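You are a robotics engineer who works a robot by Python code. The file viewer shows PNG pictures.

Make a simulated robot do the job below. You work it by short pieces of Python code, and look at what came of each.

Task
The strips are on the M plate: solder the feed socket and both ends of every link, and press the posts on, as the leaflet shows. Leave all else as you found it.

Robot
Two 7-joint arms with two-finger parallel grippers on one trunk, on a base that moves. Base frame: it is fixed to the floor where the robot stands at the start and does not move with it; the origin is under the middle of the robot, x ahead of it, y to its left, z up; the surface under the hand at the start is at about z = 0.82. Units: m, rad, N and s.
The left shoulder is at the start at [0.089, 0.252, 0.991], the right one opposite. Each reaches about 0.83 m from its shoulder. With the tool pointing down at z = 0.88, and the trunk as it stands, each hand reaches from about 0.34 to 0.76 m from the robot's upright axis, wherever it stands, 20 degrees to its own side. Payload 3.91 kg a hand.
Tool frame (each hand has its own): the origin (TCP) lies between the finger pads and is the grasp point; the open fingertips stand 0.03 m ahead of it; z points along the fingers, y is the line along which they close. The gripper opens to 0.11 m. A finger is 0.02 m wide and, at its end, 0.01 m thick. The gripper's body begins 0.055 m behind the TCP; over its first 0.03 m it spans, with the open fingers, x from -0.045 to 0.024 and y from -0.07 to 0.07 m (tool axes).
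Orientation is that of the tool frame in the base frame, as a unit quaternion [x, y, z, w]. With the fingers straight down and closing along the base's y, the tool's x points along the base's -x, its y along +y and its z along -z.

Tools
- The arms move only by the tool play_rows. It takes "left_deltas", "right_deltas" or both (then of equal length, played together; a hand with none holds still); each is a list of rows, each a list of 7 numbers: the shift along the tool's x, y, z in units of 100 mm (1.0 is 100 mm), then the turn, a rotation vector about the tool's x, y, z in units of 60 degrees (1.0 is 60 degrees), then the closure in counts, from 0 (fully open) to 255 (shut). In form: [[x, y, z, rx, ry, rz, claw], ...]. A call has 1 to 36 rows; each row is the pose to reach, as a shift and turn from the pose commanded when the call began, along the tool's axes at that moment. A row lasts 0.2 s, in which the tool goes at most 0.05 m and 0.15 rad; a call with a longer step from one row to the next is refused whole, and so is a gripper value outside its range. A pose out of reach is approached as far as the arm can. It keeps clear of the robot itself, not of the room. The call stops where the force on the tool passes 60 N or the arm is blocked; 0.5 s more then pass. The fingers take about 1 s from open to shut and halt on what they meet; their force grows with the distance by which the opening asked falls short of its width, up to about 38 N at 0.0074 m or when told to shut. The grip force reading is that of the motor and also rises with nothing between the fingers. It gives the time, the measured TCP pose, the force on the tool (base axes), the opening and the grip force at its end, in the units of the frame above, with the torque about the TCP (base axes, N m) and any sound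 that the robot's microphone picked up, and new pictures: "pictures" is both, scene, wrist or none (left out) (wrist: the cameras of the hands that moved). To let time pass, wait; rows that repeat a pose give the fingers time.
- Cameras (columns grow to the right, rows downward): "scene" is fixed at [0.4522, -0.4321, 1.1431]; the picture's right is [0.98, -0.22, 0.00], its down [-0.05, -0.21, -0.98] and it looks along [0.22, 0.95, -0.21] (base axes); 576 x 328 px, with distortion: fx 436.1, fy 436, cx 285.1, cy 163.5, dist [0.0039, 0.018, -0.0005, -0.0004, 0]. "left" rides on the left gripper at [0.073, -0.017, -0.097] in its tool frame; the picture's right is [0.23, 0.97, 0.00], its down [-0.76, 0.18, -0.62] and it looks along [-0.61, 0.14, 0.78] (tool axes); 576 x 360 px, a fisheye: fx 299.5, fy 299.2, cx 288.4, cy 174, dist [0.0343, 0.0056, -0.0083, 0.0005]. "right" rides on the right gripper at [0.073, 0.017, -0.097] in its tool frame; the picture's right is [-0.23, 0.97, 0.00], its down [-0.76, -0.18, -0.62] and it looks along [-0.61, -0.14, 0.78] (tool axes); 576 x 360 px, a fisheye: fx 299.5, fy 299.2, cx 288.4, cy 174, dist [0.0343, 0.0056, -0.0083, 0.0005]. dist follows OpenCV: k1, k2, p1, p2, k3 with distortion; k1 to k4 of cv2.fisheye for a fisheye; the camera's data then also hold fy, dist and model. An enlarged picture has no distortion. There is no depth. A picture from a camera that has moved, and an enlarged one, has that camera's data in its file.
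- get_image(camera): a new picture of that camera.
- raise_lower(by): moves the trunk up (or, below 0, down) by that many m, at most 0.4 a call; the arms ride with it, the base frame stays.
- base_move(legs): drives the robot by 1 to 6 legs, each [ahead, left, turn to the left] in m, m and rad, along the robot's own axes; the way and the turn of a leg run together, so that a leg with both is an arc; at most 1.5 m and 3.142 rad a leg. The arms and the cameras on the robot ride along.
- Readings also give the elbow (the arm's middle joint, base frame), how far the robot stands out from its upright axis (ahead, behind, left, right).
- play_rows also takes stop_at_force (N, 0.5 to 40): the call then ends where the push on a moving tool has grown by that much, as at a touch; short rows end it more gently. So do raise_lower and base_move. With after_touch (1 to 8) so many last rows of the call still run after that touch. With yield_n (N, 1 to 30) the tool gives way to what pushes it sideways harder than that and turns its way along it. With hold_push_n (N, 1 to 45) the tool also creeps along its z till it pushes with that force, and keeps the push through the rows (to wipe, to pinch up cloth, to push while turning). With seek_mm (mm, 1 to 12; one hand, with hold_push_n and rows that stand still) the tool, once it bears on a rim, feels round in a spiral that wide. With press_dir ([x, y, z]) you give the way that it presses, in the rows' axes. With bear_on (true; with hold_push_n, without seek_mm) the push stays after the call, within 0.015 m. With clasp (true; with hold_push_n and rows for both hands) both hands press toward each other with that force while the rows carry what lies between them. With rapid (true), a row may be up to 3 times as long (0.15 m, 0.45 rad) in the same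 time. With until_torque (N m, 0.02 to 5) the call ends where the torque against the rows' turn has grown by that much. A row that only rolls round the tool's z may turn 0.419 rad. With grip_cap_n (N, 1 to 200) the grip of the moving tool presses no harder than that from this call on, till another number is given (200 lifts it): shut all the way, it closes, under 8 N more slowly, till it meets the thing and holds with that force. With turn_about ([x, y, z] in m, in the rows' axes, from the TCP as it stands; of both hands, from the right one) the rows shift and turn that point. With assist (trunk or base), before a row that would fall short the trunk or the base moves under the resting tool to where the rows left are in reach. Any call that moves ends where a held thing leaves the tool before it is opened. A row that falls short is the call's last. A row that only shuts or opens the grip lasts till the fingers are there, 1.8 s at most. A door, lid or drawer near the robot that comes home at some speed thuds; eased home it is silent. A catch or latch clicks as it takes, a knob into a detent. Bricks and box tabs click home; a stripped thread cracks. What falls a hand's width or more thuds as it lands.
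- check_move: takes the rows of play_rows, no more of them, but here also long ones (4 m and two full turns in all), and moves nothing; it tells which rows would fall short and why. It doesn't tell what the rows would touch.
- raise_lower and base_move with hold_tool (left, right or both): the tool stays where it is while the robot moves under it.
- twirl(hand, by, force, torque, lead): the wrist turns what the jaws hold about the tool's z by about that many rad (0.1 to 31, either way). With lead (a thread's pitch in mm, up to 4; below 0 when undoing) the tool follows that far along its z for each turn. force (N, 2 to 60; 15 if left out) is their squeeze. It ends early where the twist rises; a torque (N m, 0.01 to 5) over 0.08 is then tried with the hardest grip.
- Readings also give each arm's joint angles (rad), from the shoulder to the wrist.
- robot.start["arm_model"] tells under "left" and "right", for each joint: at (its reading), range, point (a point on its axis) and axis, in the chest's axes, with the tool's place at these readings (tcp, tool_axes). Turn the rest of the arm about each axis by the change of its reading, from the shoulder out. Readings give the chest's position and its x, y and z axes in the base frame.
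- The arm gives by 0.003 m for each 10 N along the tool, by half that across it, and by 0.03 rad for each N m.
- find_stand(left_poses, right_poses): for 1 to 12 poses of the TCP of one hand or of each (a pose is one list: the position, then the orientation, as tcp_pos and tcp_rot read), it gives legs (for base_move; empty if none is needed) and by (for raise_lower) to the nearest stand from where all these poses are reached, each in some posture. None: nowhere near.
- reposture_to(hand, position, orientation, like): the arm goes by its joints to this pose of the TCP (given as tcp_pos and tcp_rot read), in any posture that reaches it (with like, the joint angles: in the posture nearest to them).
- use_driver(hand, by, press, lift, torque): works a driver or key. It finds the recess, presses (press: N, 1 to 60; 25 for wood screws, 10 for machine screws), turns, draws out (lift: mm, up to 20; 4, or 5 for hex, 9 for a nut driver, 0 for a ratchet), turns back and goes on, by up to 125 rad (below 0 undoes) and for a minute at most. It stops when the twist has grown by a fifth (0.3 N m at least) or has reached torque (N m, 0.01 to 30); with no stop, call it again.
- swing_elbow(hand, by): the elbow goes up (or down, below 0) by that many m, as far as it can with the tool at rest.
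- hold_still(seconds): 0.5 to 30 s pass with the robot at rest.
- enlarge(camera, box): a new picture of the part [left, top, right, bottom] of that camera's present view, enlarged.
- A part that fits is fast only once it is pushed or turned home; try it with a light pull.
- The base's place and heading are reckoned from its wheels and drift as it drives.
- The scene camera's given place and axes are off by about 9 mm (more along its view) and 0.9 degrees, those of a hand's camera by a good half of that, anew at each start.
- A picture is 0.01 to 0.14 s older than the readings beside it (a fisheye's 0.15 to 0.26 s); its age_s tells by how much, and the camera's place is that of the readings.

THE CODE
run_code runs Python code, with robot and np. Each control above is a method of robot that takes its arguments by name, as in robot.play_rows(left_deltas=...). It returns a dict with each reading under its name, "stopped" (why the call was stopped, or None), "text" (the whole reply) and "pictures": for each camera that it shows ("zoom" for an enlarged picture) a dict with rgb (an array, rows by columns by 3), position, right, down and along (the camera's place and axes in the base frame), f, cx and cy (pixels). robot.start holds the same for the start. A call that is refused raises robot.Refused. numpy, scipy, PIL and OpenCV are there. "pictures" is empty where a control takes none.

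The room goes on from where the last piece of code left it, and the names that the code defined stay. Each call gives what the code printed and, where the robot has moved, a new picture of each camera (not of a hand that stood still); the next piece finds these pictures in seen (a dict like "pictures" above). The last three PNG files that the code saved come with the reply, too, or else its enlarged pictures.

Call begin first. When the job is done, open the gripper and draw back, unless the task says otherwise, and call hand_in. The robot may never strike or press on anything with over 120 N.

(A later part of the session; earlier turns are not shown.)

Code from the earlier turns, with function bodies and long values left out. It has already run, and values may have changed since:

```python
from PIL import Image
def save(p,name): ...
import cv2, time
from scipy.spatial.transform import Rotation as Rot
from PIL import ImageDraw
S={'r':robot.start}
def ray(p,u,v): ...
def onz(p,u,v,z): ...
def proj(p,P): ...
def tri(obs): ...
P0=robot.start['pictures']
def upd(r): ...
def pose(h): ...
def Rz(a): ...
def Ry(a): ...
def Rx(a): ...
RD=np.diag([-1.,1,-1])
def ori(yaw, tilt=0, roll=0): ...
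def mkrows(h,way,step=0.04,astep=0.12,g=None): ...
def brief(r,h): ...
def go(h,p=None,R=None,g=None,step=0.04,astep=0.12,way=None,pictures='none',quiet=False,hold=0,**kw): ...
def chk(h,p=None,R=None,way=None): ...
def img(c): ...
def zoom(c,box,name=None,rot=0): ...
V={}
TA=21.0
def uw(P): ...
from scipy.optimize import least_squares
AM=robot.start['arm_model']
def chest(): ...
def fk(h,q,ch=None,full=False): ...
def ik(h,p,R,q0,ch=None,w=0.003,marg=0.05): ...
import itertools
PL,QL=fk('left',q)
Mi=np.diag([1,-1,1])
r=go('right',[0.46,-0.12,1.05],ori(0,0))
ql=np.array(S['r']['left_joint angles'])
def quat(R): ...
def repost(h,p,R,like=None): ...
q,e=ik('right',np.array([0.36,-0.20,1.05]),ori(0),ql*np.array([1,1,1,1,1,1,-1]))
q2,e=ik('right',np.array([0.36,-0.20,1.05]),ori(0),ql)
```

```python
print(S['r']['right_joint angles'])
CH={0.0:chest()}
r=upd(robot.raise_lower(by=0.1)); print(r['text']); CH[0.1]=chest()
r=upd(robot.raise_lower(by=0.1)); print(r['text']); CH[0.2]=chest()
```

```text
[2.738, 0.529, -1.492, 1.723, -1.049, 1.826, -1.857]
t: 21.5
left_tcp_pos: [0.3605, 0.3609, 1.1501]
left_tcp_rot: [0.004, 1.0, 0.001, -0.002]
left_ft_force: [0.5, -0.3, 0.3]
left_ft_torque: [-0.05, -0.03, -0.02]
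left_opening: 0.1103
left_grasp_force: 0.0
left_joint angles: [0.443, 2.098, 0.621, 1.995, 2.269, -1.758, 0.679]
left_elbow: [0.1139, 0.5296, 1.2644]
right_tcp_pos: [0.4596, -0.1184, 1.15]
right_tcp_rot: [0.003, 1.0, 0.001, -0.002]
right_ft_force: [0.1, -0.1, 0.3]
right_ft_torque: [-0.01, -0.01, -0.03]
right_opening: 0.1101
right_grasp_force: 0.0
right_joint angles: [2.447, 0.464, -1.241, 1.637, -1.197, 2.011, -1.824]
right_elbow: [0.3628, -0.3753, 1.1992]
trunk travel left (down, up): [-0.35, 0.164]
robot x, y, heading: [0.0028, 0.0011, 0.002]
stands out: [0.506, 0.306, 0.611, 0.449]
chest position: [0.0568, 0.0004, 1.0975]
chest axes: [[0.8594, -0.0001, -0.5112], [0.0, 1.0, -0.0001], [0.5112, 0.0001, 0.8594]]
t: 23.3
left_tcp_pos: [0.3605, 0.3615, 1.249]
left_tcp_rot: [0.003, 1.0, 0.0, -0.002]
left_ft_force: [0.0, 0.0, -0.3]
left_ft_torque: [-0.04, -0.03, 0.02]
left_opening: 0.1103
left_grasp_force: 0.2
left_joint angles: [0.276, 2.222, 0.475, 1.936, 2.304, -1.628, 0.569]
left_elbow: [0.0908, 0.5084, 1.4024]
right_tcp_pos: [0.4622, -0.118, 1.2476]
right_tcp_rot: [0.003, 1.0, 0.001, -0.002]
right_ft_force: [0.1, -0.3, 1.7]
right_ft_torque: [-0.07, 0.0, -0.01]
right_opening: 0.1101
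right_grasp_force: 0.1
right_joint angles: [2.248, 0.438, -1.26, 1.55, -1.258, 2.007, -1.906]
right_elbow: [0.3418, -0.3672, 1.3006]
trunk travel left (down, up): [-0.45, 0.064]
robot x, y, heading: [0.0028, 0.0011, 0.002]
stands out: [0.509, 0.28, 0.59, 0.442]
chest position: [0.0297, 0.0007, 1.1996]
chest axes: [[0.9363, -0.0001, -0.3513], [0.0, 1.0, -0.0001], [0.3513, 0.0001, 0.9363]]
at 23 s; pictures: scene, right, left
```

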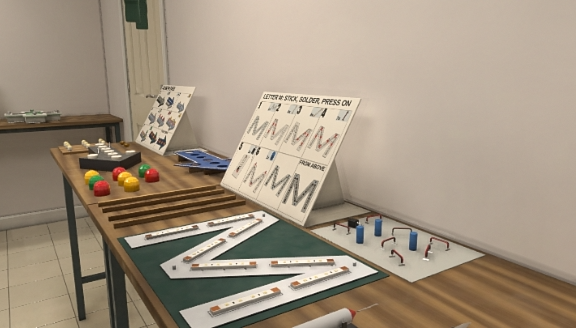

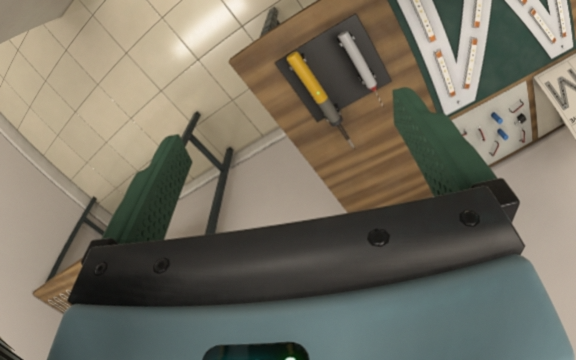

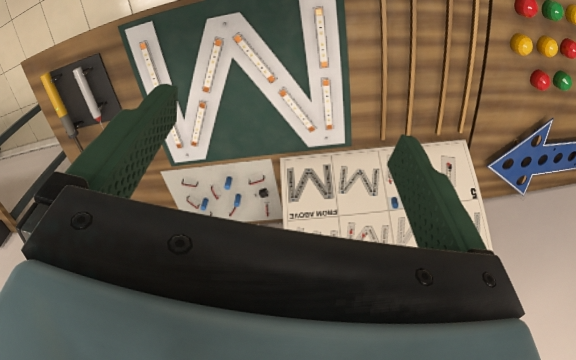

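```python
V['S0']=img('scene'); V['L0']=seen['left']; V['R0']=seen['right']
V['S0a']=zoom('scene',[110,195,400,328],'z1.png')
V['S0b']=zoom('scene',[320,200,470,285],'z2.png')
def stand_ch(u0,w0,tr):
    c,C=CH[tr]; return Rz(TA)@(c+np.array([u0,w0,0])), Rz(TA)@C
def W(u,w,z): return Rz(TA)@np.array([u,w,z])
qL=np.array([0.44,2.1,0.62,2.0,2.27,-1.76,0.68]); qR=np.array([2.447,0.464,-1.241,1.637,-1.197,2.0,-1.824])
for tr in (0.0,0.1,0.2):
  for u0 in (0.15,0.22,0.28):
    out=[]
    for (u,w) in [(0.9,-0.11),(0.87,0.08),(0.69,-0.06),(0.58,-0.07),(0.48,0.095),(0.69,0.25),(0.58,0.26)]:
        e1=ik('right',W(u,w,0.87),ori(TA+20),qL,stand_ch(u0,0.1,tr))[1]
        e2=ik('right',W(u,w,0.87),ori(TA+20),qR,stand_ch(u0,0.1,tr))[1]
        e3=ik('left',W(u,w,0.87),ori(TA-20),qL,stand_ch(u0,0.1,tr))[1]
        out.append('%2d/%2d/%2d'%(e1*1000,e2*1000,e3*1000))
    print(tr,u0,'  '.join(out))
```

```text
0.0 0.15 89/37/330  163/24/187   2/ 0/223   0/ 0/215  80/ 0/88  215/ 0/ 8  206/ 0/ 0
0.0 0.22 46/ 0/302  131/ 0/157   0/ 0/211   0/ 0/213  92/ 0/99  202/ 0/ 0  205/ 0/ 0
0.0 0.28 12/ 0/282  108/ 0/135   0/ 0/206  26/26/217  119/ 0/125  197/ 0/ 0  208/ 0/23
0.1 0.15 98/44/341  172/33/197   6/ 0/228   0/ 0/218  80/ 0/88  220/ 0/13  209/ 0/ 0
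0.1 0.22 54/ 3/311  138/ 0/164   0/ 0/215   0/ 0/215  89/ 0/97  206/ 0/ 0  206/ 0/ 0
0.1 0.28 19/ 0/290  113/ 0/140   0/ 0/208  20/20/217  114/ 0/120  200/ 0/ 0  208/ 0/18
0.2 0.15 143/67/383  215/60/239  45/ 0/265   1/ 0/251  106/ 0/114  256/16/51  241/ 0/ 8
0.2 0.22 97/23/352  178/11/204  19/ 0/249   0/ 0/245  111/ 0/119  240/ 0/26  235/ 0/ 0
0.2 0.28 61/ 0/329  151/ 0/179   3/ 0/240   0/ 0/245  124/ 0/132  231/ 0/11  236/ 0/ 0
at 23 s; pictures: z1.png, z2.png
```

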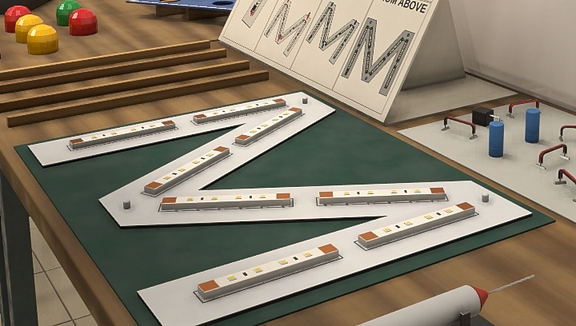

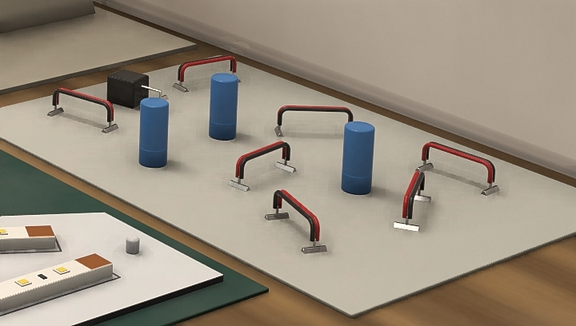

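```python
r=upd(robot.base_move(legs=[[0,0,float(np.radians(TA))],[0.12,0.18,0],[0.09,0,0]])); print(r['text'])
x,y,hd=r['robot x, y, heading']; print(uw([x,y,0]),np.degrees(hd))
r=upd(robot.raise_lower(by=-0.1)); print(r['text'])
```

```text
t: 27.9
left_tcp_pos: [0.3335, 0.7094, 1.2516]
left_tcp_rot: [-0.184, 0.983, 0.0, 0.001]
left_ft_force: [-0.5, -0.4, 0.3]
left_ft_torque: [-0.04, -0.03, 0.0]
left_opening: 0.1103
left_grasp_force: 0.1
left_joint angles: [0.279, 2.222, 0.476, 1.934, 2.306, -1.63, 0.569]
left_elbow: [0.0309, 0.7474, 1.4038]
right_tcp_pos: [0.6038, 0.3016, 1.251]
right_tcp_rot: [-0.183, 0.983, 0.001, -0.001]
right_ft_force: [0.8, -0.1, 0.2]
right_ft_torque: [0.02, -0.02, 0.0]
right_opening: 0.1101
right_grasp_force: 0.1
right_joint angles: [2.251, 0.438, -1.258, 1.552, -1.257, 2.009, -1.906]
right_elbow: [0.5885, 0.0244, 1.3003]
trunk travel left (down, up): [-0.451, 0.064]
robot x, y, heading: [0.1341, 0.2413, 0.375]
stands out: [0.506, 0.28, 0.59, 0.442]
chest position: [0.1582, 0.2505, 1.1993]
chest axes: [[0.8714, 0.3439, -0.3498], [-0.3671, 0.9302, 0.0], [0.3254, 0.1285, 0.9368]]
[0.2117 0.1772 0.    ] 21.48591731740587
t: 29.7
left_tcp_pos: [0.3347, 0.7099, 1.1519]
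left_tcp_rot: [-0.184, 0.983, 0.001, 0.002]
left_ft_force: [0.0, -0.3, -0.4]
left_ft_torque: [0.02, 0.0, -0.02]
left_opening: 0.1103
left_grasp_force: 0.1
left_joint angles: [0.545, 2.175, 0.466, 2.002, 2.313, -1.674, 0.613]
left_elbow: [0.0332, 0.7607, 1.2896]
right_tcp_pos: [0.6051, 0.3001, 1.1504]
right_tcp_rot: [-0.183, 0.983, 0.002, -0.002]
right_ft_force: [0.7, -0.5, -0.1]
right_ft_torque: [0.01, 0.02, 0.01]
right_opening: 0.1101
right_grasp_force: 0.1
right_joint angles: [2.442, 0.466, -1.237, 1.639, -1.201, 2.009, -1.827]
right_elbow: [0.6099, 0.0257, 1.1993]
trunk travel left (down, up): [-0.351, 0.164]
robot x, y, heading: [0.1343, 0.2413, 0.375]
stands out: [0.505, 0.306, 0.599, 0.45]
chest position: [0.1859, 0.2623, 1.0975]
chest axes: [[0.8007, 0.3161, -0.5089], [-0.3671, 0.9302, 0.0001], [0.4734, 0.1868, 0.8608]]
at 30 s; pictures: scene, right, left
```

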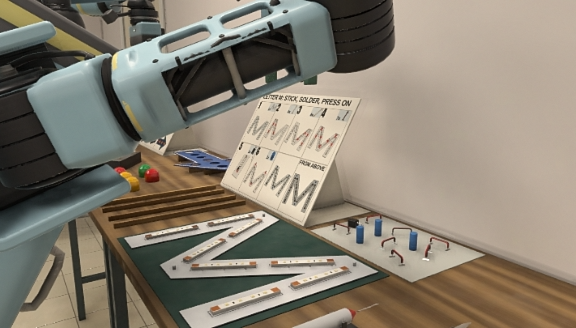

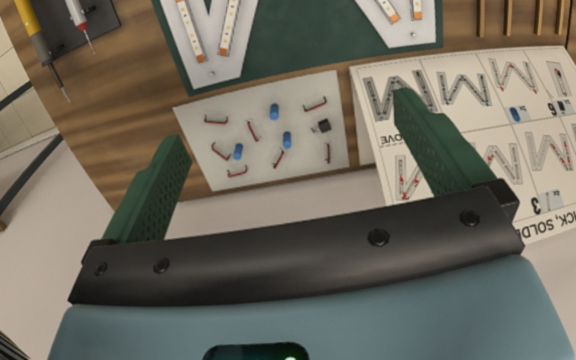

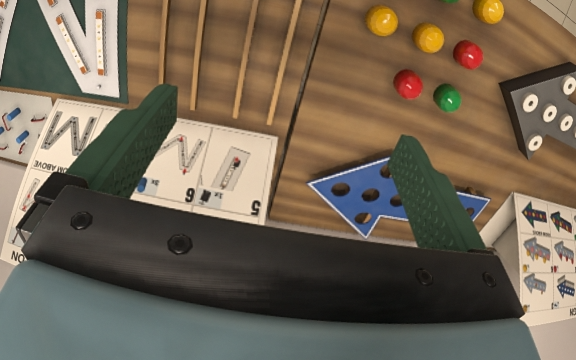

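```python
def O(yaw=0,tilt=0,roll=0): return ori(TA+yaw,tilt,roll)
def brief(r,h):
    p,R=pose(h)
    e=Rot.from_matrix(Rz(-TA)@R@RD.T).as_euler('ZYX',degrees=True)
    print(h,'t',r.get('t'),'uwz',uw(p),'ytr',np.round([e[0],-e[1],e[2]],1),'F',np.round(uw(r[h+'_ft_force']),1),'open',r[h+'_opening'],'grip',r[h+'_grasp_force'],'stop',r['stopped'])
    known=('t:','left_','right_','trunk travel','robot x','stands out','chest ')
    ex=[l for l in r['text'].split('\n') if l and not l.startswith(known) and 'joints allow' not in l]
    if ex: print('   >>',' | '.join(ex))
chk('right',W(0.64,0.03,0.97),O(20,0))
r=go('right',W(0.64,0.03,0.97),O(20,0),pictures='wrist')
print(r['right_joint angles'],uw(r['right_elbow']))
z=zoom('right',[170,0,410,220],'z1.png')
print({k:(v if k!='rgb' else v.shape) for k,v in z.items()})
print({k:(v if k!='rgb' else v.shape) for k,v in r['pictures']['right'].items()})
```

```text
every row is in reach
right t 31.1 uwz [0.6387 0.0302 0.9731] ytr [20.1  0.2 -0.3] F [0.7 0.1 0. ] open 0.1101 grip 0.1 stop None
[2.271, 0.717, -1.524, 2.094, -1.391, 1.644, -2.098] [ 0.5545 -0.2695  1.1363]
{'position': array([0.5194, 0.2206, 1.0689]), 'right': array([-0.4693,  0.8831, -0.0048]), 'down': array([0.6844, 0.3673, 0.6298]), 'along': array([ 0.5579,  0.2923, -0.7767]), 'f': 609.6, 'cx': 283.6, 'cy': 447.4, 'age_s': 0.173, 'rgb': (576, 576, 3)}
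{'position': array([0.5194, 0.2206, 1.0689]), 'right': array([-0.4693,  0.8831, -0.0048]), 'down': array([0.6844, 0.3673, 0.6298]), 'along': array([ 0.5579,  0.2923, -0.7767]), 'f': 299.5, 'cx': 288.4, 'cy': 174.0, 'fy': 299.2, 'dist': array([ 0.0343,  0.0056, -0.0083,  0.0005]), 'model': 'fisheye', 'age_s': 0.173, 'rgb': (360, 576, 3)}
at 31 s; pictures: scene, right, z1.png
```

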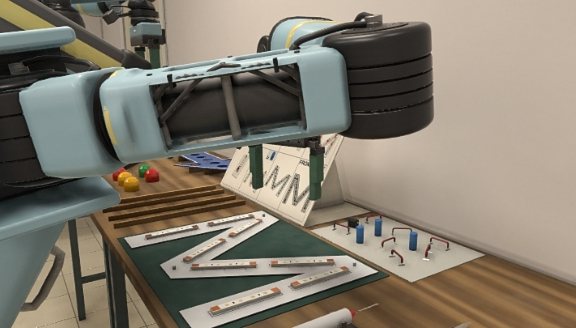

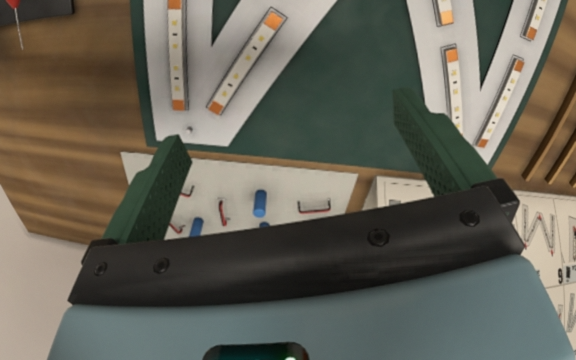

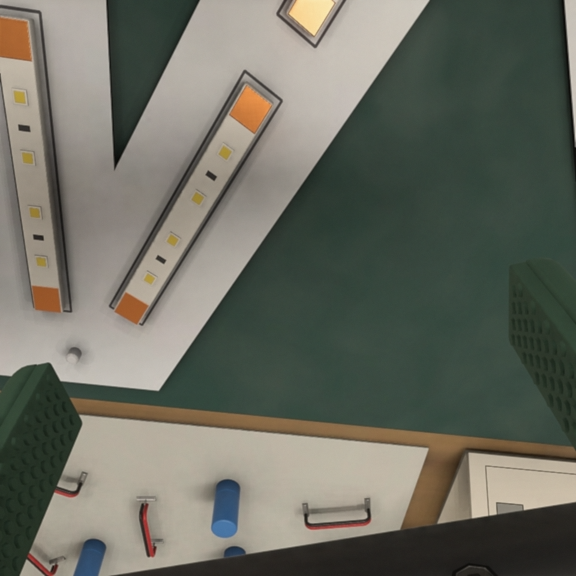

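```python
uvs=[(319,10),(322,64),(326,82),(328,126),(311,127),(283,93),(273,78),(238,38),(220,42),(206,88),(202,105),(192,144),(181,144),(163,105),(157,89),(143,46)]
PAD=np.array([uw(onz(V['L0'],u,v,0.83)) for u,v in uvs]); print(PAD)
for uv in [(251,108),(131,308),(47,299),(14,38),(312,12)]: print(uw(onz(z,*uv,0.83)))
MOUNT={}
def snap(c,box=None):
    r=robot.get_image(camera=c) if box is None else robot.enlarge(camera=c,box=[int(round(b)) for b in box])
    p=dict(r['pictures'][c if box is None else 'zoom']); p['cam']=c
    if c!='scene': p['tcp']=pose(c)
    return p
r=robot.get_image(camera='right'); print(r.keys(), r['text'])
for h in ('right',):
    p=snap(h); t,R=pose(h); print(R.T@(p['position']-t), R.T@np.array([p['right'],p['down'],p['along']]).T)
```

```text
[[ 0.4619  0.2601  0.83  ]
 [ 0.5583  0.2553  0.83  ]
 [ 0.5936  0.2593  0.83  ]
 [ 0.6866  0.2558  0.83  ]
 [ 0.6843  0.2221  0.83  ]
 [ 0.6047  0.1785  0.83  ]
 [ 0.5727  0.1652  0.83  ]
 [ 0.4893  0.1184  0.83  ]
 [ 0.4901  0.0859  0.83  ]
 [ 0.5702  0.0384  0.83  ]
 [ 0.6029  0.0206  0.83  ]
 [ 0.6859 -0.0281  0.83  ]
 [ 0.6817 -0.0525  0.83  ]
 [ 0.587  -0.059   0.83  ]
 [ 0.5517 -0.0593  0.83  ]
 [ 0.4633 -0.0576  0.83  ]]
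[0.607  0.0125 0.83  ]
[ 0.6886 -0.0316  0.83  ]
[ 0.6889 -0.0667  0.83  ]
[ 0.5963 -0.0663  0.83  ]
[0.5775 0.0294 0.83  ]
dict_keys(['stopped', 'text', 'taken', 'pictures']) taken
[ 0.0734  0.0154 -0.0962] [[-0.2271 -0.7598 -0.6093]
 [ 0.9739 -0.177  -0.1421]
 [ 0.0001 -0.6256  0.7801]]
at 31 s; pictures: none, as the robot has not moved
```

```python
ZS=0.83
NOM={}
def nominal(h):
    sg=1 if h=='right' else -1
    a=np.array([-0.6093,-0.1421*sg,0.7801]); rr=np.array([-0.2271*sg,0.9739,0.0]); a/=np.linalg.norm(a); rr-=a*(a@rr); rr/=np.linalg.norm(rr)
    return np.array([0.073,0.017*sg,-0.097]), np.array([rr,np.cross(a,rr),a]).T
for h in ('left','right'): MOUNT[h]=nominal(h)
MOUNT['scene']=(np.array(P0['scene']['position']),np.array([P0['scene'][k] for k in ('right','down','along')]).T)
# BT: reported base frame -> map frame (u,w,z)
BT=[Rz(-TA),np.zeros(3)]
def cal(p,mount=None,bt=None):
    q=dict(p); c=p['cam']; m=mount if mount is not None else MOUNT[c]
    if c=='scene': B=[Rz(-TA),np.zeros(3)]; pos,A=m
    else:
        B=bt if bt is not None else p.get('bt',BT); t,R=p['tcp']; pos=t+R@m[0]; A=R@m[1]
    pos=B[0]@pos+B[1]; A=B[0]@A
    q.update(position=pos,right=A[:,0],down=A[:,1],along=A[:,2]); return q
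def projN(p,P):
    P=np.asarray(P,float)-p['position']; c=np.stack([P@p['right'],P@p['down'],P@p['along']],-1)
    if p.get('model')=='fisheye':
        rr=np.hypot(c[...,0],c[...,1])+1e-12; t=np.arctan2(rr,c[...,2]); k=p['dist']
        td=t*(1+k[0]*t**2+k[1]*t**4+k[2]*t**6+k[3]*t**8); x,y=c[...,0]/rr*td,c[...,1]/rr*td
    else:
        x,y=c[...,0]/c[...,2],c[...,1]/c[...,2]
        if p.get('dist') is not None:
            k=p['dist']; r2=x*x+y*y; s=1+k[0]*r2+k[1]*r2*r2; x,y=x*s,y*s
    return np.stack([p['cx']+p['f']*x,p['cy']+p.get('fy',p['f'])*y],-1)
FISH={k:P0['left'][k] for k in ('f','fy','cx','cy','dist','model')}
SCN={k:P0['scene'][k] for k in ('f','fy','cx','cy','dist','model')}
def livecam(c):
    p=dict(SCN if c=='scene' else FISH); p['cam']=c
    if c!='scene': p['tcp']=pose(c)
    return cal(p)
def snap(c,box=None):
    r=robot.get_image(camera=c) if box is None else robot.enlarge(camera=c,box=[int(round(b)) for b in box])
    p=dict(r['pictures'][c if box is None else 'zoom']); p['cam']=c; p['rep']=(np.array(p['position']),np.array([p['right'],p['down'],p['along']]).T)
    if c!='scene': p['tcp']=pose(c); p['bt']=[BT[0].copy(),BT[1].copy()]
    return cal(p)
def boxfor(c,pts,m=6,minsz=40):
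    uv=projN(livecam(c),np.array(pts)); lo=uv.min(0)-m; hi=uv.max(0)+m
    ce=(lo+hi)/2; sz=np.maximum(hi-lo,minsz); H=328 if c=='scene' else 360
    lo=np.clip(ce-sz/2,0,[576-8,H-8]); hi=np.clip(ce+sz/2,8,[576,H])
    return [lo[0],lo[1],hi[0],hi[1]]
def rect(p,c,ax,L,Wd,res=0.0002):
    ax=np.array([ax[0],ax[1],0.]); ax/=np.linalg.norm(ax); ay=np.cross(ax,[0,0,1.])
    a=np.arange(-L/2,L/2,res); b=np.arange(-Wd/2,Wd/2,res)
    Pp=c+a[None,:,None]*ax+b[:,None,None]*ay
    uv=projN(p,Pp).astype(np.float32)
    im=cv2.remap(np.asarray(p['rgb']).astype(np.uint8),uv[...,0],uv[...,1],cv2.INTER_LINEAR,borderValue=(0,0,255))
    return im,(lambda x,y: c+(-L/2+x*res)*ax+(-Wd/2+y*res)*ay)
def visible(c,P):
    if c=='scene':
        uv=projN(livecam(c),P); return 3<uv[0]<573 and 3<uv[1]<325
    lc=livecam(c); uv=projN(lc,P); u,v=uv
    if c=='left': u=576-u
    if not(20<u<556 and 6<v<360): return False
    if v>222-(u-150)*0.13: return False
    return True
PAD[10:14]=[[0.607,0.0125,ZS],[0.6886,-0.0316,ZS],[0.6889,-0.0667,ZS],[0.5963,-0.0663,ZS]]
PAD[:10]+=[0.005,-0.007,0]; PAD[14:]+=[0.007,-0.007,0]
ims=[]
for s in (1,2,5,6):
    a,b=PAD[2*s],PAD[2*s+1]
    p=snap('right',boxfor('right',[a,b],16)); im,f=rect(p,(a+b)/2,b-a,0.13,0.034); ims.append(im)
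Image.fromarray(np.vstack(ims)).save('z1.png')
```

```text
at 31 s; pictures: z1.png
```

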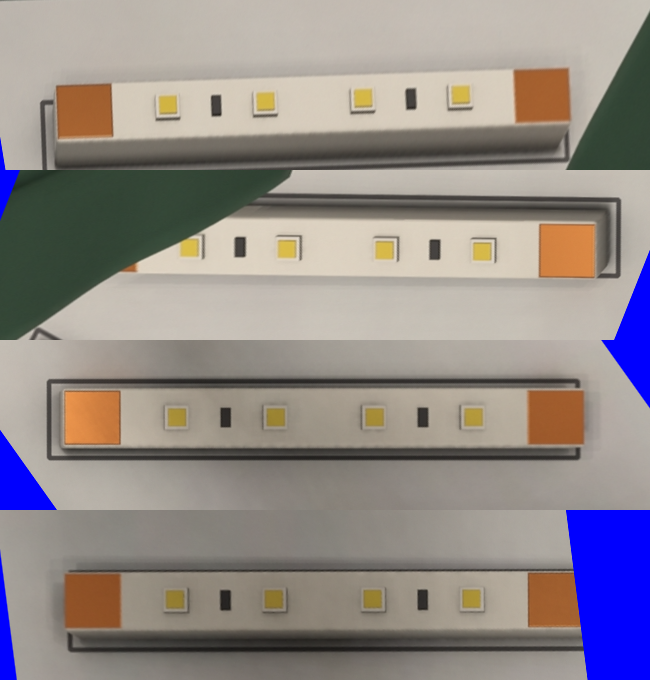

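```python
FEAT={}
for s in range(8):
    a,b=PAD[2*s],PAD[2*s+1]
    FEAT['p%d'%(2*s)]=a.copy(); FEAT['p%d'%(2*s+1)]=b.copy()
    FEAT['r%d'%(2*s)]=a+(b-a)*0.288; FEAT['r%d'%(2*s+1)]=a+(b-a)*0.712
def detect_strip(p,s,tol=0.012,Wd=0.04):
    a,b=FEAT['p%d'%(2*s)],FEAT['p%d'%(2*s+1)]; res=0.0002
    im,f=rect(p,(a+b)/2,b-a,0.135,Wd,res); I=im.astype(float); out={}
    R_,G_,B_=I[...,0],I[...,1],I[...,2]
    org=((R_-B_)/(R_+5)>0.33)&(R_>G_*1.06)&(R_>70)
    org=cv2.morphologyEx(org.astype(np.uint8),cv2.MORPH_OPEN,np.ones((5,5),np.uint8))
    def blobs(m):
        n,lab,st,ce=cv2.connectedComponentsWithStats(m.astype(np.uint8)); return [(st[i],ce[i]) for i in range(1,n)]
    cands=[('p',f(*ce)) for st,ce in blobs(org) if 2400<st[4]<3700 and 48<st[2]<66 and 48<st[3]<66 and st[4]>0.85*st[2]*st[3]]
    gray=I.mean(2); bg=cv2.medianBlur(gray.astype(np.uint8),31).astype(float)
    dk=(gray<0.62*bg)&(bg>90)
    cands+=[('r',f(*ce)) for st,ce in blobs(dk) if 120<st[4]<380 and 7<=st[2]<=18 and 15<=st[3]<=28 and st[4]>0.7*st[2]*st[3]]
    for k in ('p%d'%(2*s),'p%d'%(2*s+1),'r%d'%(2*s),'r%d'%(2*s+1)):
        c=[P for t,P in cands if t==k[0] and np.linalg.norm(P[:2]-FEAT[k][:2])<tol]
        if len(c)==1: out[k]=projN(p,c[0])
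    return out,im
def observe(c,strips=range(8),tol=0.012):
    obs=[]
    for s in strips:
        a,b=FEAT['p%d'%(2*s)],FEAT['p%d'%(2*s+1)]
        if not(visible(c,FEAT['r%d'%(2*s)]) or visible(c,FEAT['r%d'%(2*s+1)])): continue
        p=snap(c,boxfor(c,[a,b],16 if c!='scene' else 10)); o,im=detect_strip(p,s,tol)
        q={k:v for k,v in p.items() if k!='rgb'}
        obs+=[(q,k,uv) for k,uv in o.items()]
    return obs
OBS={'right':[],'left':[]}
def view(h,u,w,z,yaw,tilt,roll=0):
    r=go(h,W(u,w,z),O(yaw,tilt,roll),hold=2)
    o=observe(h); OBS[h].append(o); print('   ',len(o),[k for q,k,uv in o])
    if o: 
        q=o[0][0]; t,R=q['tcp']; print('    rep mount',R.T@(q['rep'][0]-t),Rot.from_matrix(nominal(h)[1].T@R.T@q['rep'][1]).as_rotvec())
view('right',0.64,0.03,0.97,20,0)
view('right',0.58,0.0,0.97,10,-10)
view('right',0.55,0.05,1.0,45,-5)
view('right',0.60,0.12,0.96,60,-5)
```

```text
right t 31.9 uwz [0.6405 0.0281 0.9685] ytr [20.1  0.1  0.1] F [ 0.7  0.2 -0.6] open 0.1101 grip 0.1 stop None
    17 ['p1', 'r1', 'p2', 'p3', 'r2', 'r3', 'p5', 'r4', 'r5', 'p10', 'p11', 'r10', 'r11', 'p12', 'p13', 'r12', 'r13']
    rep mount [ 0.0722  0.0179 -0.0985] [ 0.0049 -0.0009  0.001 ]
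right t 33.1 uwz [0.5801 0.0008 0.9689] ytr [  9.9 -10.5   0. ] F [ 0.3  0.2 -0.2] open 0.1101 grip 0.0 stop None
    24 ['p1', 'r0', 'r1', 'p2', 'r2', 'r3', 'p5', 'r5', 'p6', 'r6', 'r7', 'p9', 'r8', 'r9', 'p10', 'p11', 'r10', 'r11', 'p12', 'p13', 'r12', 'r13', 'p14', 'r14']
    rep mount [ 0.072   0.0167 -0.0979] [-0.0012 -0.      0.0031]
right t 34.8 uwz [0.551  0.0518 1.0007] ytr [45.1 -4.9 -0.1] F [ 0.1 -0.1  0. ] open 0.1101 grip 0.0 stop None
    19 ['p0', 'r0', 'p5', 'r5', 'p6', 'r6', 'r7', 'p8', 'p9', 'r8', 'r9', 'p10', 'p11', 'r10', 'r11', 'p12', 'p13', 'r12', 'r13']
    rep mount [ 0.0726  0.0171 -0.0966] [ 0.0028 -0.0002 -0.0002]
right t 36.3 uwz [0.6001 0.1192 0.9577] ytr [59.9 -4.9  0.1] F [-0.5  0.2 -0.1] open 0.1101 grip 0.0 stop None
    12 ['p0', 'r0', 'p4', 'p5', 'r4', 'r5', 'r6', 'r7', 'p10', 'p11', 'r10', 'r11']
    rep mount [ 0.0727  0.0175 -0.0968] [0.0034 0.0008 0.0005]
at 36 s; pictures: scene, right, 087_zoom.png, 088_zoom.png, 089_zoom.png
```

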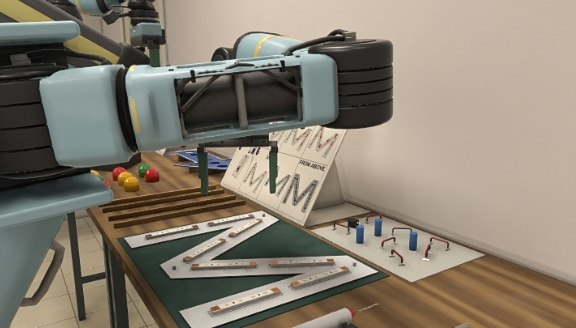

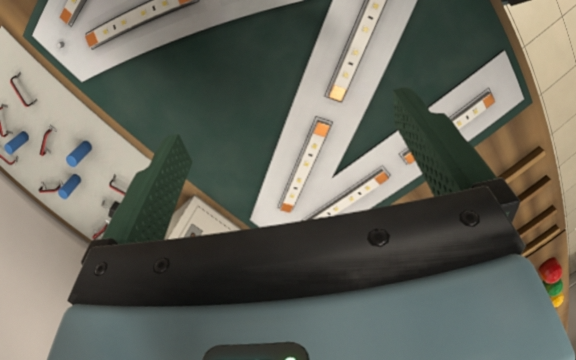

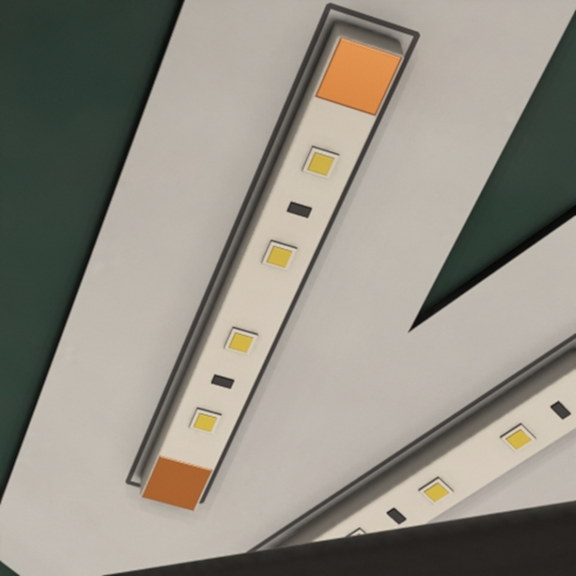

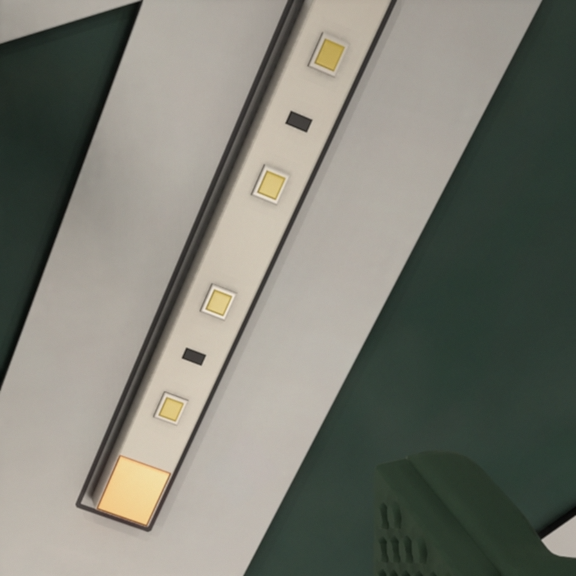

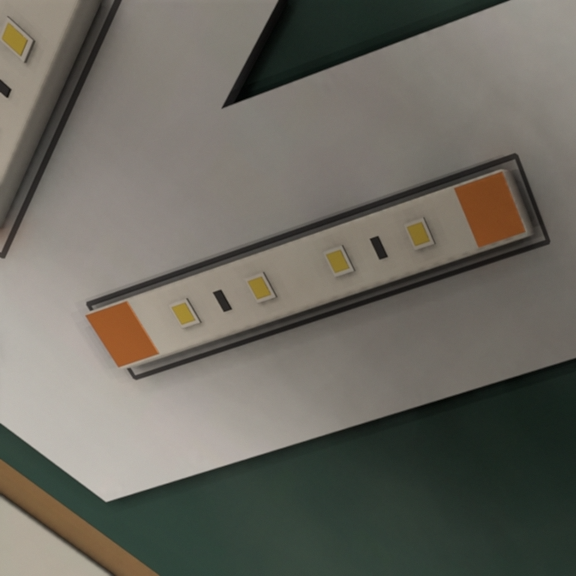

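```python
def blank(): Image.new('RGB',(8,8)).save('b.png')
view('right',0.52,0.12,1.0,35,-15)
view('right',0.52,-0.02,0.98,0,-10)
view('right',0.55,-0.10,0.95,50,5)
view('right',0.62,-0.04,0.94,100,0)
view('right',0.68,0.02,0.98,125,0)
view('right',0.62,0.02,1.04,70,10,10)
view('right',0.58,0.06,0.95,-20,-10)
print(S['r']['right_joint angles'])
blank()
```

```text
right t 37.8 uwz [0.5197 0.1195 1.003 ] ytr [ 35.2 -15.2  -0.4] F [-0.3 -0.2  0. ] open 0.1101 grip 0.0 stop None
    18 ['p0', 'p1', 'r1', 'p6', 'p7', 'r6', 'r7', 'p8', 'p9', 'r8', 'r9', 'p12', 'p13', 'r12', 'r13', 'p14', 'r14', 'r15']
    rep mount [ 0.0709  0.016  -0.096 ] [0.0029 0.0009 0.0014]
right t 39.6 uwz [ 0.5191 -0.0179  0.9785] ytr [-0.4 -9.9  0.2] F [-0.4 -0.4 -1.3] open 0.1101 grip 0.1 stop None
    26 ['p0', 'p1', 'r0', 'r1', 'p2', 'p3', 'r2', 'r3', 'p5', 'r5', 'p6', 'p7', 'r6', 'r7', 'p8', 'p9', 'r8', 'r9', 'p10', 'r10', 'p13', 'r13', 'p14', 'p15', 'r14', 'r15']
    rep mount [ 0.0724  0.0169 -0.0971] [ 0.001   0.0005 -0.0013]
right t 41.8 uwz [ 0.5517 -0.1021  0.9494] ytr [50.   5.3  0.3] F [0.6 1.  0.4] open 0.1101 grip 0.0 stop None
    16 ['p7', 'p8', 'p9', 'r9', 'p10', 'p11', 'r10', 'r11', 'p12', 'p13', 'r12', 'r13', 'p14', 'p15', 'r14', 'r15']
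    rep mount [ 0.0713  0.017  -0.0972] [ 0.0063 -0.0002  0.0008]
right t 42.8 uwz [ 0.568  -0.0844  0.9447] ytr [63.7  3.5 -0.2] F [ 0.1 -0.5  0. ] open 0.1101 grip 0.1 stop None
   >> right hand out of reach, approached as far as the arm can: row 3 (row 3: joint 7 at its end (1 is at the shoulder); short by 0.01 m and 0.105 rad)
    14 ['p9', 'r9', 'p10', 'p11', 'r10', 'r11', 'p12', 'p13', 'r12', 'r13', 'p14', 'p15', 'r14', 'r15']
    rep mount [ 0.0729  0.0159 -0.098 ] [ 0.0003 -0.0023 -0.0007]
right t 43.4 uwz [ 0.5694 -0.0833  0.9471] ytr [64.1  3.6 -0.3] F [ 0.1  0.1 -0.3] open 0.1101 grip 0.0 stop None
   >> right hand out of reach, approached as far as the arm can: row 1 (row 1: joint 7 at its end (1 is at the shoulder); short by 0.016 m and 0.105 rad)
    14 ['p9', 'r9', 'p10', 'p11', 'r10', 'r11', 'p12', 'p13', 'r12', 'r13', 'p14', 'p15', 'r14', 'r15']
    rep mount [ 0.0718  0.0162 -0.0961] [ 0.0042 -0.002  -0.001 ]
right t 44.9 uwz [0.6213 0.018  1.0391] ytr [70.1  9.6  9.9] F [-0.3  0.1  0.9] open 0.1101 grip 0.1 stop None
    18 ['p0', 'p1', 'r1', 'p2', 'p3', 'r2', 'r3', 'p4', 'p5', 'r4', 'r5', 'p6', 'p7', 'r6', 'r7', 'p11', 'r10', 'r11']
    rep mount [ 0.0726  0.0169 -0.0957] [0.001  0.0015 0.0004]
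right t 48.4 uwz [0.5797 0.0624 0.9503] ytr [-20.  -10.    0.4] F [-0.4 -0.   0.3] open 0.1101 grip 0.2 stop None
    22 ['p2', 'p3', 'r2', 'r3', 'p4', 'p5', 'r4', 'r5', 'p6', 'p7', 'r6', 'r7', 'p9', 'r8', 'r9', 'p10', 'r10', 'r11', 'r13', 'p15', 'r14', 'r15']
    rep mount [ 0.0716  0.017  -0.0963] [ 0.0053 -0.0023 -0.0028]
[2.04, 0.656, -1.339, 2.18, -1.333, 1.695, -1.23]
at 48 s; pictures: scene, right, b.png
```

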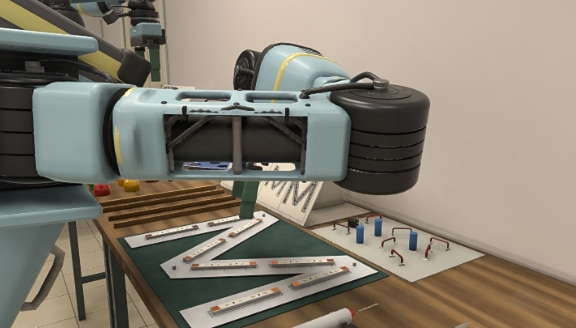

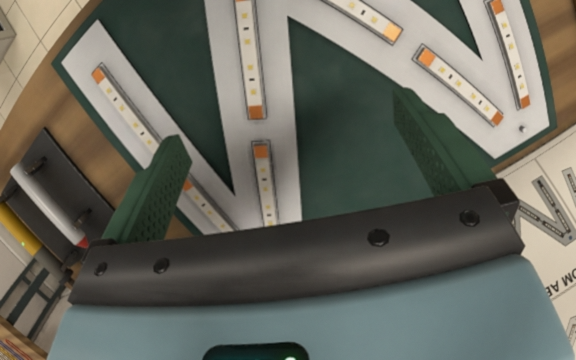

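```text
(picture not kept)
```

```python
view('right',0.58,0.10,0.96,-65,-5)
view('right',0.60,0.04,0.97,-110,0)
view('right',0.62,0.06,0.98,-160,0)
view('right',0.60,0.0,0.93,-190,0)
def ba(views,h,use='tcp',sig_t=0.0007,sig_r=0.002,fixfeat=False,verbose=True):
    views=[o for o in views if len(o)>=4]
    keys=sorted({k for o in views for q,k,uv in o}); ki={k:i for i,k in enumerate(keys)}
    m0=nominal(h); nv=len(views)
    D=[]
    for o in views:
        q=o[0][0]
        if use=='tcp': t,R=q['tcp']
        else:
            R=q['rep'][1]@m0[1].T; t=q['rep'][0]-R@m0[0]
        B=q['bt']; t=B[0]@t+B[1]; R=B[0]@R
        dirs=np.array([[(uv[0]-q['cx'])/q['f'],(uv[1]-q['cy'])/q['f'],1] for q,k,uv in o]); dirs/=np.linalg.norm(dirs,axis=1)[:,None]
        D.append((t,R,dirs,np.array([ki[k] for q,k,uv in o])))
    F0=np.array([FEAT[k] for k in keys])
    def f(x,parts=False):
        mp=m0[0]+x[:3]; mA=Rot.from_rotvec(x[3:6]).as_matrix()@m0[1]; dv=x[6:6+6*nv].reshape(nv,6); F=F0+(0 if fixfeat else x[6+6*nv:].reshape(-1,3))
        out=[]
        for (t,R,dirs,idx),d in zip(D,dv):
            R2=Rot.from_rotvec(d[3:]).as_matrix()@R; pos=t+d[:3]+R2@mp; A=R2@mA
            v=(F[idx]-pos)@A; v/=np.linalg.norm(v,axis=1)[:,None]; out.append(((v-dirs)/0.0005).ravel())
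        if parts: return out,mp,mA,dv,F
        return np.r_[np.concatenate(out),(dv[:,:3]/sig_t).ravel(),(dv[:,3:]/sig_r).ravel(),x[:3]/0.006,x[3:6]/0.012]
    s=least_squares(f,np.zeros(6+6*nv+(0 if fixfeat else 3*len(keys))),loss='soft_l1',f_scale=2,x_scale=1e-3)
    out,mp,mA,dv,F=f(s.x,True)
    if verbose:
        print(use,'mount d',s.x[:3]*1000,np.degrees(s.x[3:6]),'ray rms mrad',np.sqrt(np.mean(np.concatenate(out)**2))*0.5,'pose rms',dv.std(0)*1000)
        cov=np.linalg.inv(s.jac.T@s.jac); print('   sd',np.sqrt(np.diag(cov))[:6]*1000)
    return (mp,mA),dict(zip(keys,F)),dv
a1=ba(OBS['right'],'right','tcp'); a2=ba(OBS['right'],'right','rep')
print(a1[2]*1000); print(a2[2]*1000)
for i in range(16): print(i,a1[1].get('p%d'%i),a2[1].get('p%d'%i))
blank()
```

```text
right t 50.3 uwz [0.5793 0.101  0.9602] ytr [-64.8  -5.   -0.1] F [0.5 0.4 0.3] open 0.1101 grip 0.2 stop None
    14 ['p6', 'p7', 'r6', 'r7', 'p8', 'p9', 'r8', 'r9', 'p10', 'r10', 'r11', 'p14', 'r14', 'r15']
    rep mount [ 0.0706  0.0174 -0.0955] [ 0.0056 -0.0009  0.0008]
right t 52.3 uwz [0.6002 0.0377 0.9691] ytr [-110.    -0.2   -0.2] F [-0.5  0.6 -0.5] open 0.1101 grip 0.0 stop None
    16 ['p7', 'r7', 'p8', 'p9', 'r8', 'r9', 'p10', 'p11', 'r10', 'r11', 'p13', 'r13', 'p14', 'p15', 'r14', 'r15']
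    rep mount [ 0.0741  0.0183 -0.0965] [ 0.004  -0.      0.0012]
right t 54.4 uwz [0.6199 0.0612 0.9803] ytr [-160.1    0.3    0.2] F [ 0.   0.4 -0.1] open 0.1101 grip 0.2 stop None
    26 ['p0', 'p1', 'r0', 'r1', 'p2', 'r2', 'r3', 'p5', 'r4', 'r5', 'p6', 'p7', 'r6', 'r7', 'p8', 'p9', 'r8', 'r9', 'p10', 'r10', 'r11', 'p12', 'r12', 'r13', 'r14', 'r15']
    rep mount [ 0.0739  0.0186 -0.0981] [ 0.006  -0.0015  0.0004]
right t 56.0 uwz [ 0.6001 -0.0001  0.93  ] ytr [170.   -0.3  -0.3] F [0.  0.3 0.3] open 0.1101 grip 0.0 stop None
    23 ['p1', 'r1', 'p2', 'p3', 'r2', 'r3', 'p4', 'p5', 'r4', 'r5', 'p7', 'r7', 'p8', 'p9', 'r8', 'r9', 'p10', 'r10', 'p13', 'r13', 'p14', 'p15', 'r15']
    rep mount [ 0.0757  0.0171 -0.0971] [ 0.0042 -0.0001 -0.0005]
tcp mount d [ 0.6258  0.9756 -5.3536] [-0.4282 -0.2231 -0.1207] ray rms mrad 0.1891875366341604 pose rms [0.5604 0.4844 0.459  1.4922 1.4946 1.598 ]
   sd [0.3874 0.3702 1.9338 0.7136 0.7244 2.8362]
rep mount d [ 0.354  0.092 -3.521] [-0.3772 -0.4333 -0.3881] ray rms mrad 0.18901265635697517 pose rms [0.6095 0.667  1.024  1.8905 1.1248 1.5813]
   sd [0.4142 0.3768 2.0638 0.7273 0.7164 2.8061]
[[-0.0619  0.04   -0.8153 -0.9177  2.4428  0.5326]
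 [-0.0063  0.4371  0.5709 -4.0265 -3.9604 -1.0366]
 [ 0.1911 -0.7072 -0.4781 -0.0099  0.7711 -2.6989]
 [-0.6874  0.2715  0.9841  0.0811  0.0366  2.1009]
 [ 0.3084  0.5792  0.4378  1.7812 -0.833  -1.1139]
 [-0.0353 -1.3296 -0.3968  1.8855 -0.9873  0.4075]
 [-1.6817  0.1132  0.1512 -0.0581  0.238   1.3731]
 [ 0.3643 -0.0899  0.2139 -1.976  -0.7647 -2.1622]
 [ 0.6689  0.1758 -0.0344 -0.6157 -0.5736 -0.5253]
 [-0.5125  0.3556 -0.218   1.4942  0.357   0.2855]
 [ 0.0098 -0.0698 -0.6023  1.1361  2.0302  3.6303]
 [ 0.1192 -0.6041 -0.1726  0.8136 -1.3799  1.2705]
 [-0.0029 -0.0263 -0.0598 -0.0492  1.1481 -0.8107]
 [ 0.6505  0.2968  0.2039  0.3465 -0.2569  0.1138]
 [ 0.1159  0.1555  0.2622 -1.0524  1.0546 -1.2083]]
[[ 0.3261 -0.3104 -2.2463 -0.6759  1.0118  1.2794]
 [-0.4354  1.0418 -0.6415 -5.3551 -0.658   0.9828]
 [ 0.682  -1.0289 -0.4687 -0.0762  0.3756 -3.2396]
 [ 0.0037 -0.4384  1.1058 -0.6202 -1.4289  1.6389]
 [-0.7038  0.0585  1.6409 -0.4006 -1.3407 -0.6043]
 [ 0.7313 -0.8859 -0.8374  2.51    0.2394 -1.49  ]
 [-1.1518 -0.4233  0.0263  0.6007 -1.5981  1.6697]
 [ 0.0438  0.766  -1.2214 -2.7119  1.6518 -1.973 ]
 [ 0.3907  0.1834  0.7273  0.695  -0.043  -0.62  ]
 [-0.0588 -0.7317  0.14   -0.9901  0.6392 -0.2322]
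 [ 0.6112  0.6146  0.3151  3.0614 -0.8113  1.9835]
 [ 0.3841  0.7894  1.5889 -0.0342 -2.0681  1.8881]
 [-0.0643 -0.6903  0.2341  0.0601  1.2197 -0.2574]
 [ 0.0895  0.7252 -0.816  -0.2122  0.7738  0.8119]
 [-1.3334  0.3391  0.2303 -0.8171  0.9232 -1.9481]]
0 [0.4681 0.2542 0.8311] [0.4689 0.2528 0.8301]
1 [0.5621 0.2539 0.831 ] [0.5625 0.2529 0.8302]
2 [0.5981 0.2538 0.831 ] [0.5984 0.253  0.8302]
3 [0.6921 0.2536 0.8309] [0.692  0.253  0.8302]
4 [0.692  0.2175 0.831 ] [0.692  0.2172 0.8303]
5 [0.6091 0.1733 0.8311] [0.6096 0.1728 0.8302]
6 [0.5774 0.1564 0.8311] [0.5781 0.1558 0.8302]
7 [0.4944 0.1121 0.8312] [0.4957 0.1114 0.8302]
8 [0.4943 0.0762 0.8312] [0.4957 0.0756 0.8301]
9 [0.577  0.0315 0.8313] [0.5783 0.0314 0.8303]
10 [0.6087 0.0144 0.8312] [0.6099 0.0145 0.8303]
11 [ 0.6914 -0.0304  0.8311] [ 0.6924 -0.0297  0.8302]
12 [ 0.691  -0.0662  0.8313] [ 0.6922 -0.0654  0.8304]
13 [ 0.5973 -0.066   0.8313] [ 0.5989 -0.0656  0.8303]
14 [ 0.5613 -0.0659  0.8313] [ 0.5631 -0.0656  0.8303]
15 [ 0.4674 -0.0656  0.8316] [ 0.4695 -0.0657  0.8305]
at 56 s; pictures: scene, right, b.png
```

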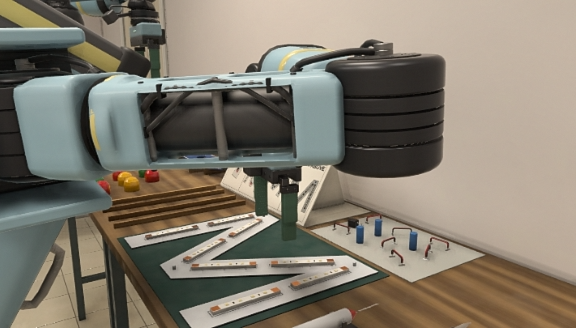

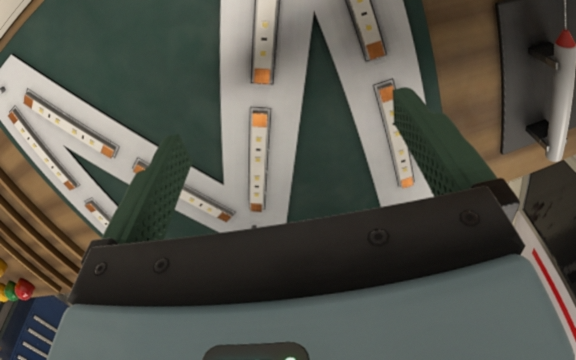

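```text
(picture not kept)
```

```python
MOUNT['right']=a1[0]; FEAT.update(a1[1]); PAD=np.array([FEAT['p%d'%i] for i in range(16)])
def mpose(h):
    t,R=pose(h); return BT[0]@t+BT[1], BT[0]@R
def locate(h,strips=range(8),obs=None,tol=0.008,st=0.002,sr=0.004,verbose=True,skip=()):
    o=obs if obs is not None else observe(h,strips,tol)
    o=[x for x in o if x[1] not in skip]
    t,R=mpose(h); mp,mA=MOUNT[h]
    if len(o)==0:
        print('  locate: no features'); return t,R
    dirs=np.array([[(uv[0]-q['cx'])/q['f'],(uv[1]-q['cy'])/q['f'],1] for q,k,uv in o]); dirs/=np.linalg.norm(dirs,axis=1)[:,None]
    F=np.array([FEAT[k] for q,k,uv in o])
    def f(d):
        R2=Rot.from_rotvec(d[3:]).as_matrix()@R; pos=t+d[:3]+R2@mp; v=(F-pos)@(R2@mA); v/=np.linalg.norm(v,axis=1)[:,None]
        return np.r_[((v-dirs)/0.0004).ravel(),d[:3]/st,d[3:]/sr]
    s=least_squares(f,np.zeros(6),loss='soft_l1',f_scale=2,x_scale=1e-3); d=s.x
    if verbose: print('  locate',h,len(o),'d mm/mrad',np.round(d*1000,1),'rms',round(float(np.sqrt(np.mean(s.fun[:-6]**2))*0.4),2),'sd',np.round(np.sqrt(np.diag(np.linalg.inv(s.jac.T@s.jac)))[:3]*1000,2))
    return t+d[:3],Rot.from_rotvec(d[3:]).as_matrix()@R
def fixcam(p,T):
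    q=dict(p); m=MOUNT[p['cam']]; A=T[1]@m[1]; q.update(position=T[0]+T[1]@m[0],right=A[:,0],down=A[:,1],along=A[:,2]); q['T']=T; return q
def show(p,name,pts=(),rot=0,sc=1):
    im=Image.fromarray(np.asarray(p['rgb']).astype(np.uint8))
    if sc!=1: im=im.resize((im.width*sc,im.height*sc),Image.BICUBIC)
    d=ImageDraw.Draw(im)
    for P in pts:
        u,v=(projN(p,np.array(P))+0.5)*sc-0.5; d.line([u-4,v,u+4,v],fill=(0,255,255)); d.line([u,v-4,u,v+4],fill=(0,255,255))
    im.rotate(rot,expand=True).save(name)
r=go('right',W(0.66,0.0,0.99),O(-90,0)); 
r=go('right',W(0.74,-0.02,0.98),O(10,0),hold=2,pictures='wrist')
T=locate('right')
cs=[[0.77,-0.13,0.82],[0.77,0.1,0.82],[0.93,-0.13,0.83],[0.93,0.1,0.83]]
V['P1']=fixcam(snap('right',boxfor('right',cs)),T); show(V['P1'],'z1.png')
```

```text
right t 59.3 uwz [0.6608 0.0014 0.9912] ytr [-89.7   0.1  -0.2] F [ 0.7 -0.2  0.4] open 0.1101 grip 0.1 stop None
right t 62.7 uwz [ 0.739  -0.0216  0.9786] ytr [10.1  0.4 -0.1] F [ 0.7 -0.3 -0.6] open 0.1101 grip 0.1 stop None
  locate: no features
at 63 s; pictures: scene, right, z1.png
```

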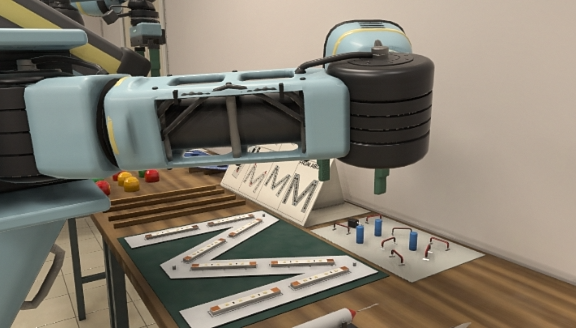

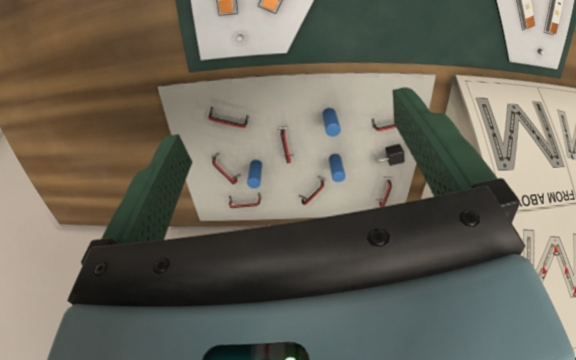

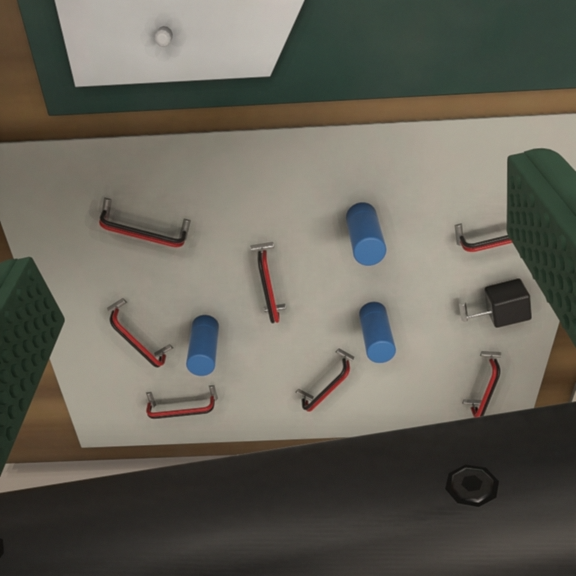

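```python
V['P1a']=fixcam(snap('right',[200,95,260,140]),T); show(V['P1a'],'z1.png')
r=go('right',W(0.80,-0.02,0.95),O(10,-12),hold=2)
T=mpose('right')
V['P2']=fixcam(snap('right',boxfor('right',cs)),T); show(V['P2'],'z2.png')
r=go('right',W(0.80,-0.03,0.96),O(60,-5),hold=2)
T=mpose('right')
V['P3']=fixcam(snap('right',[120,0,450,220]),T); show(V['P3'],'z3.png')
```

```text
right t 63.7 uwz [ 0.8019 -0.0212  0.9504] ytr [  9.7 -12.4   0.1] F [ 0.1  0.6 -0.7] open 0.1101 grip 0.1 stop None
right t 65.3 uwz [ 0.7993 -0.0243  0.9567] ytr [39.6 -7.8  0.7] F [-0.4 -0.  -0.3] open 0.1101 grip 0.1 stop None
   >> right hand out of reach, approached as far as the arm can: row 6 (row 6: joint 7 at its end (1 is at the shoulder); short by 0.002 m and 0.14 rad)
at 65 s; pictures: scene, right, z1.png, z2.png, z3.png
```

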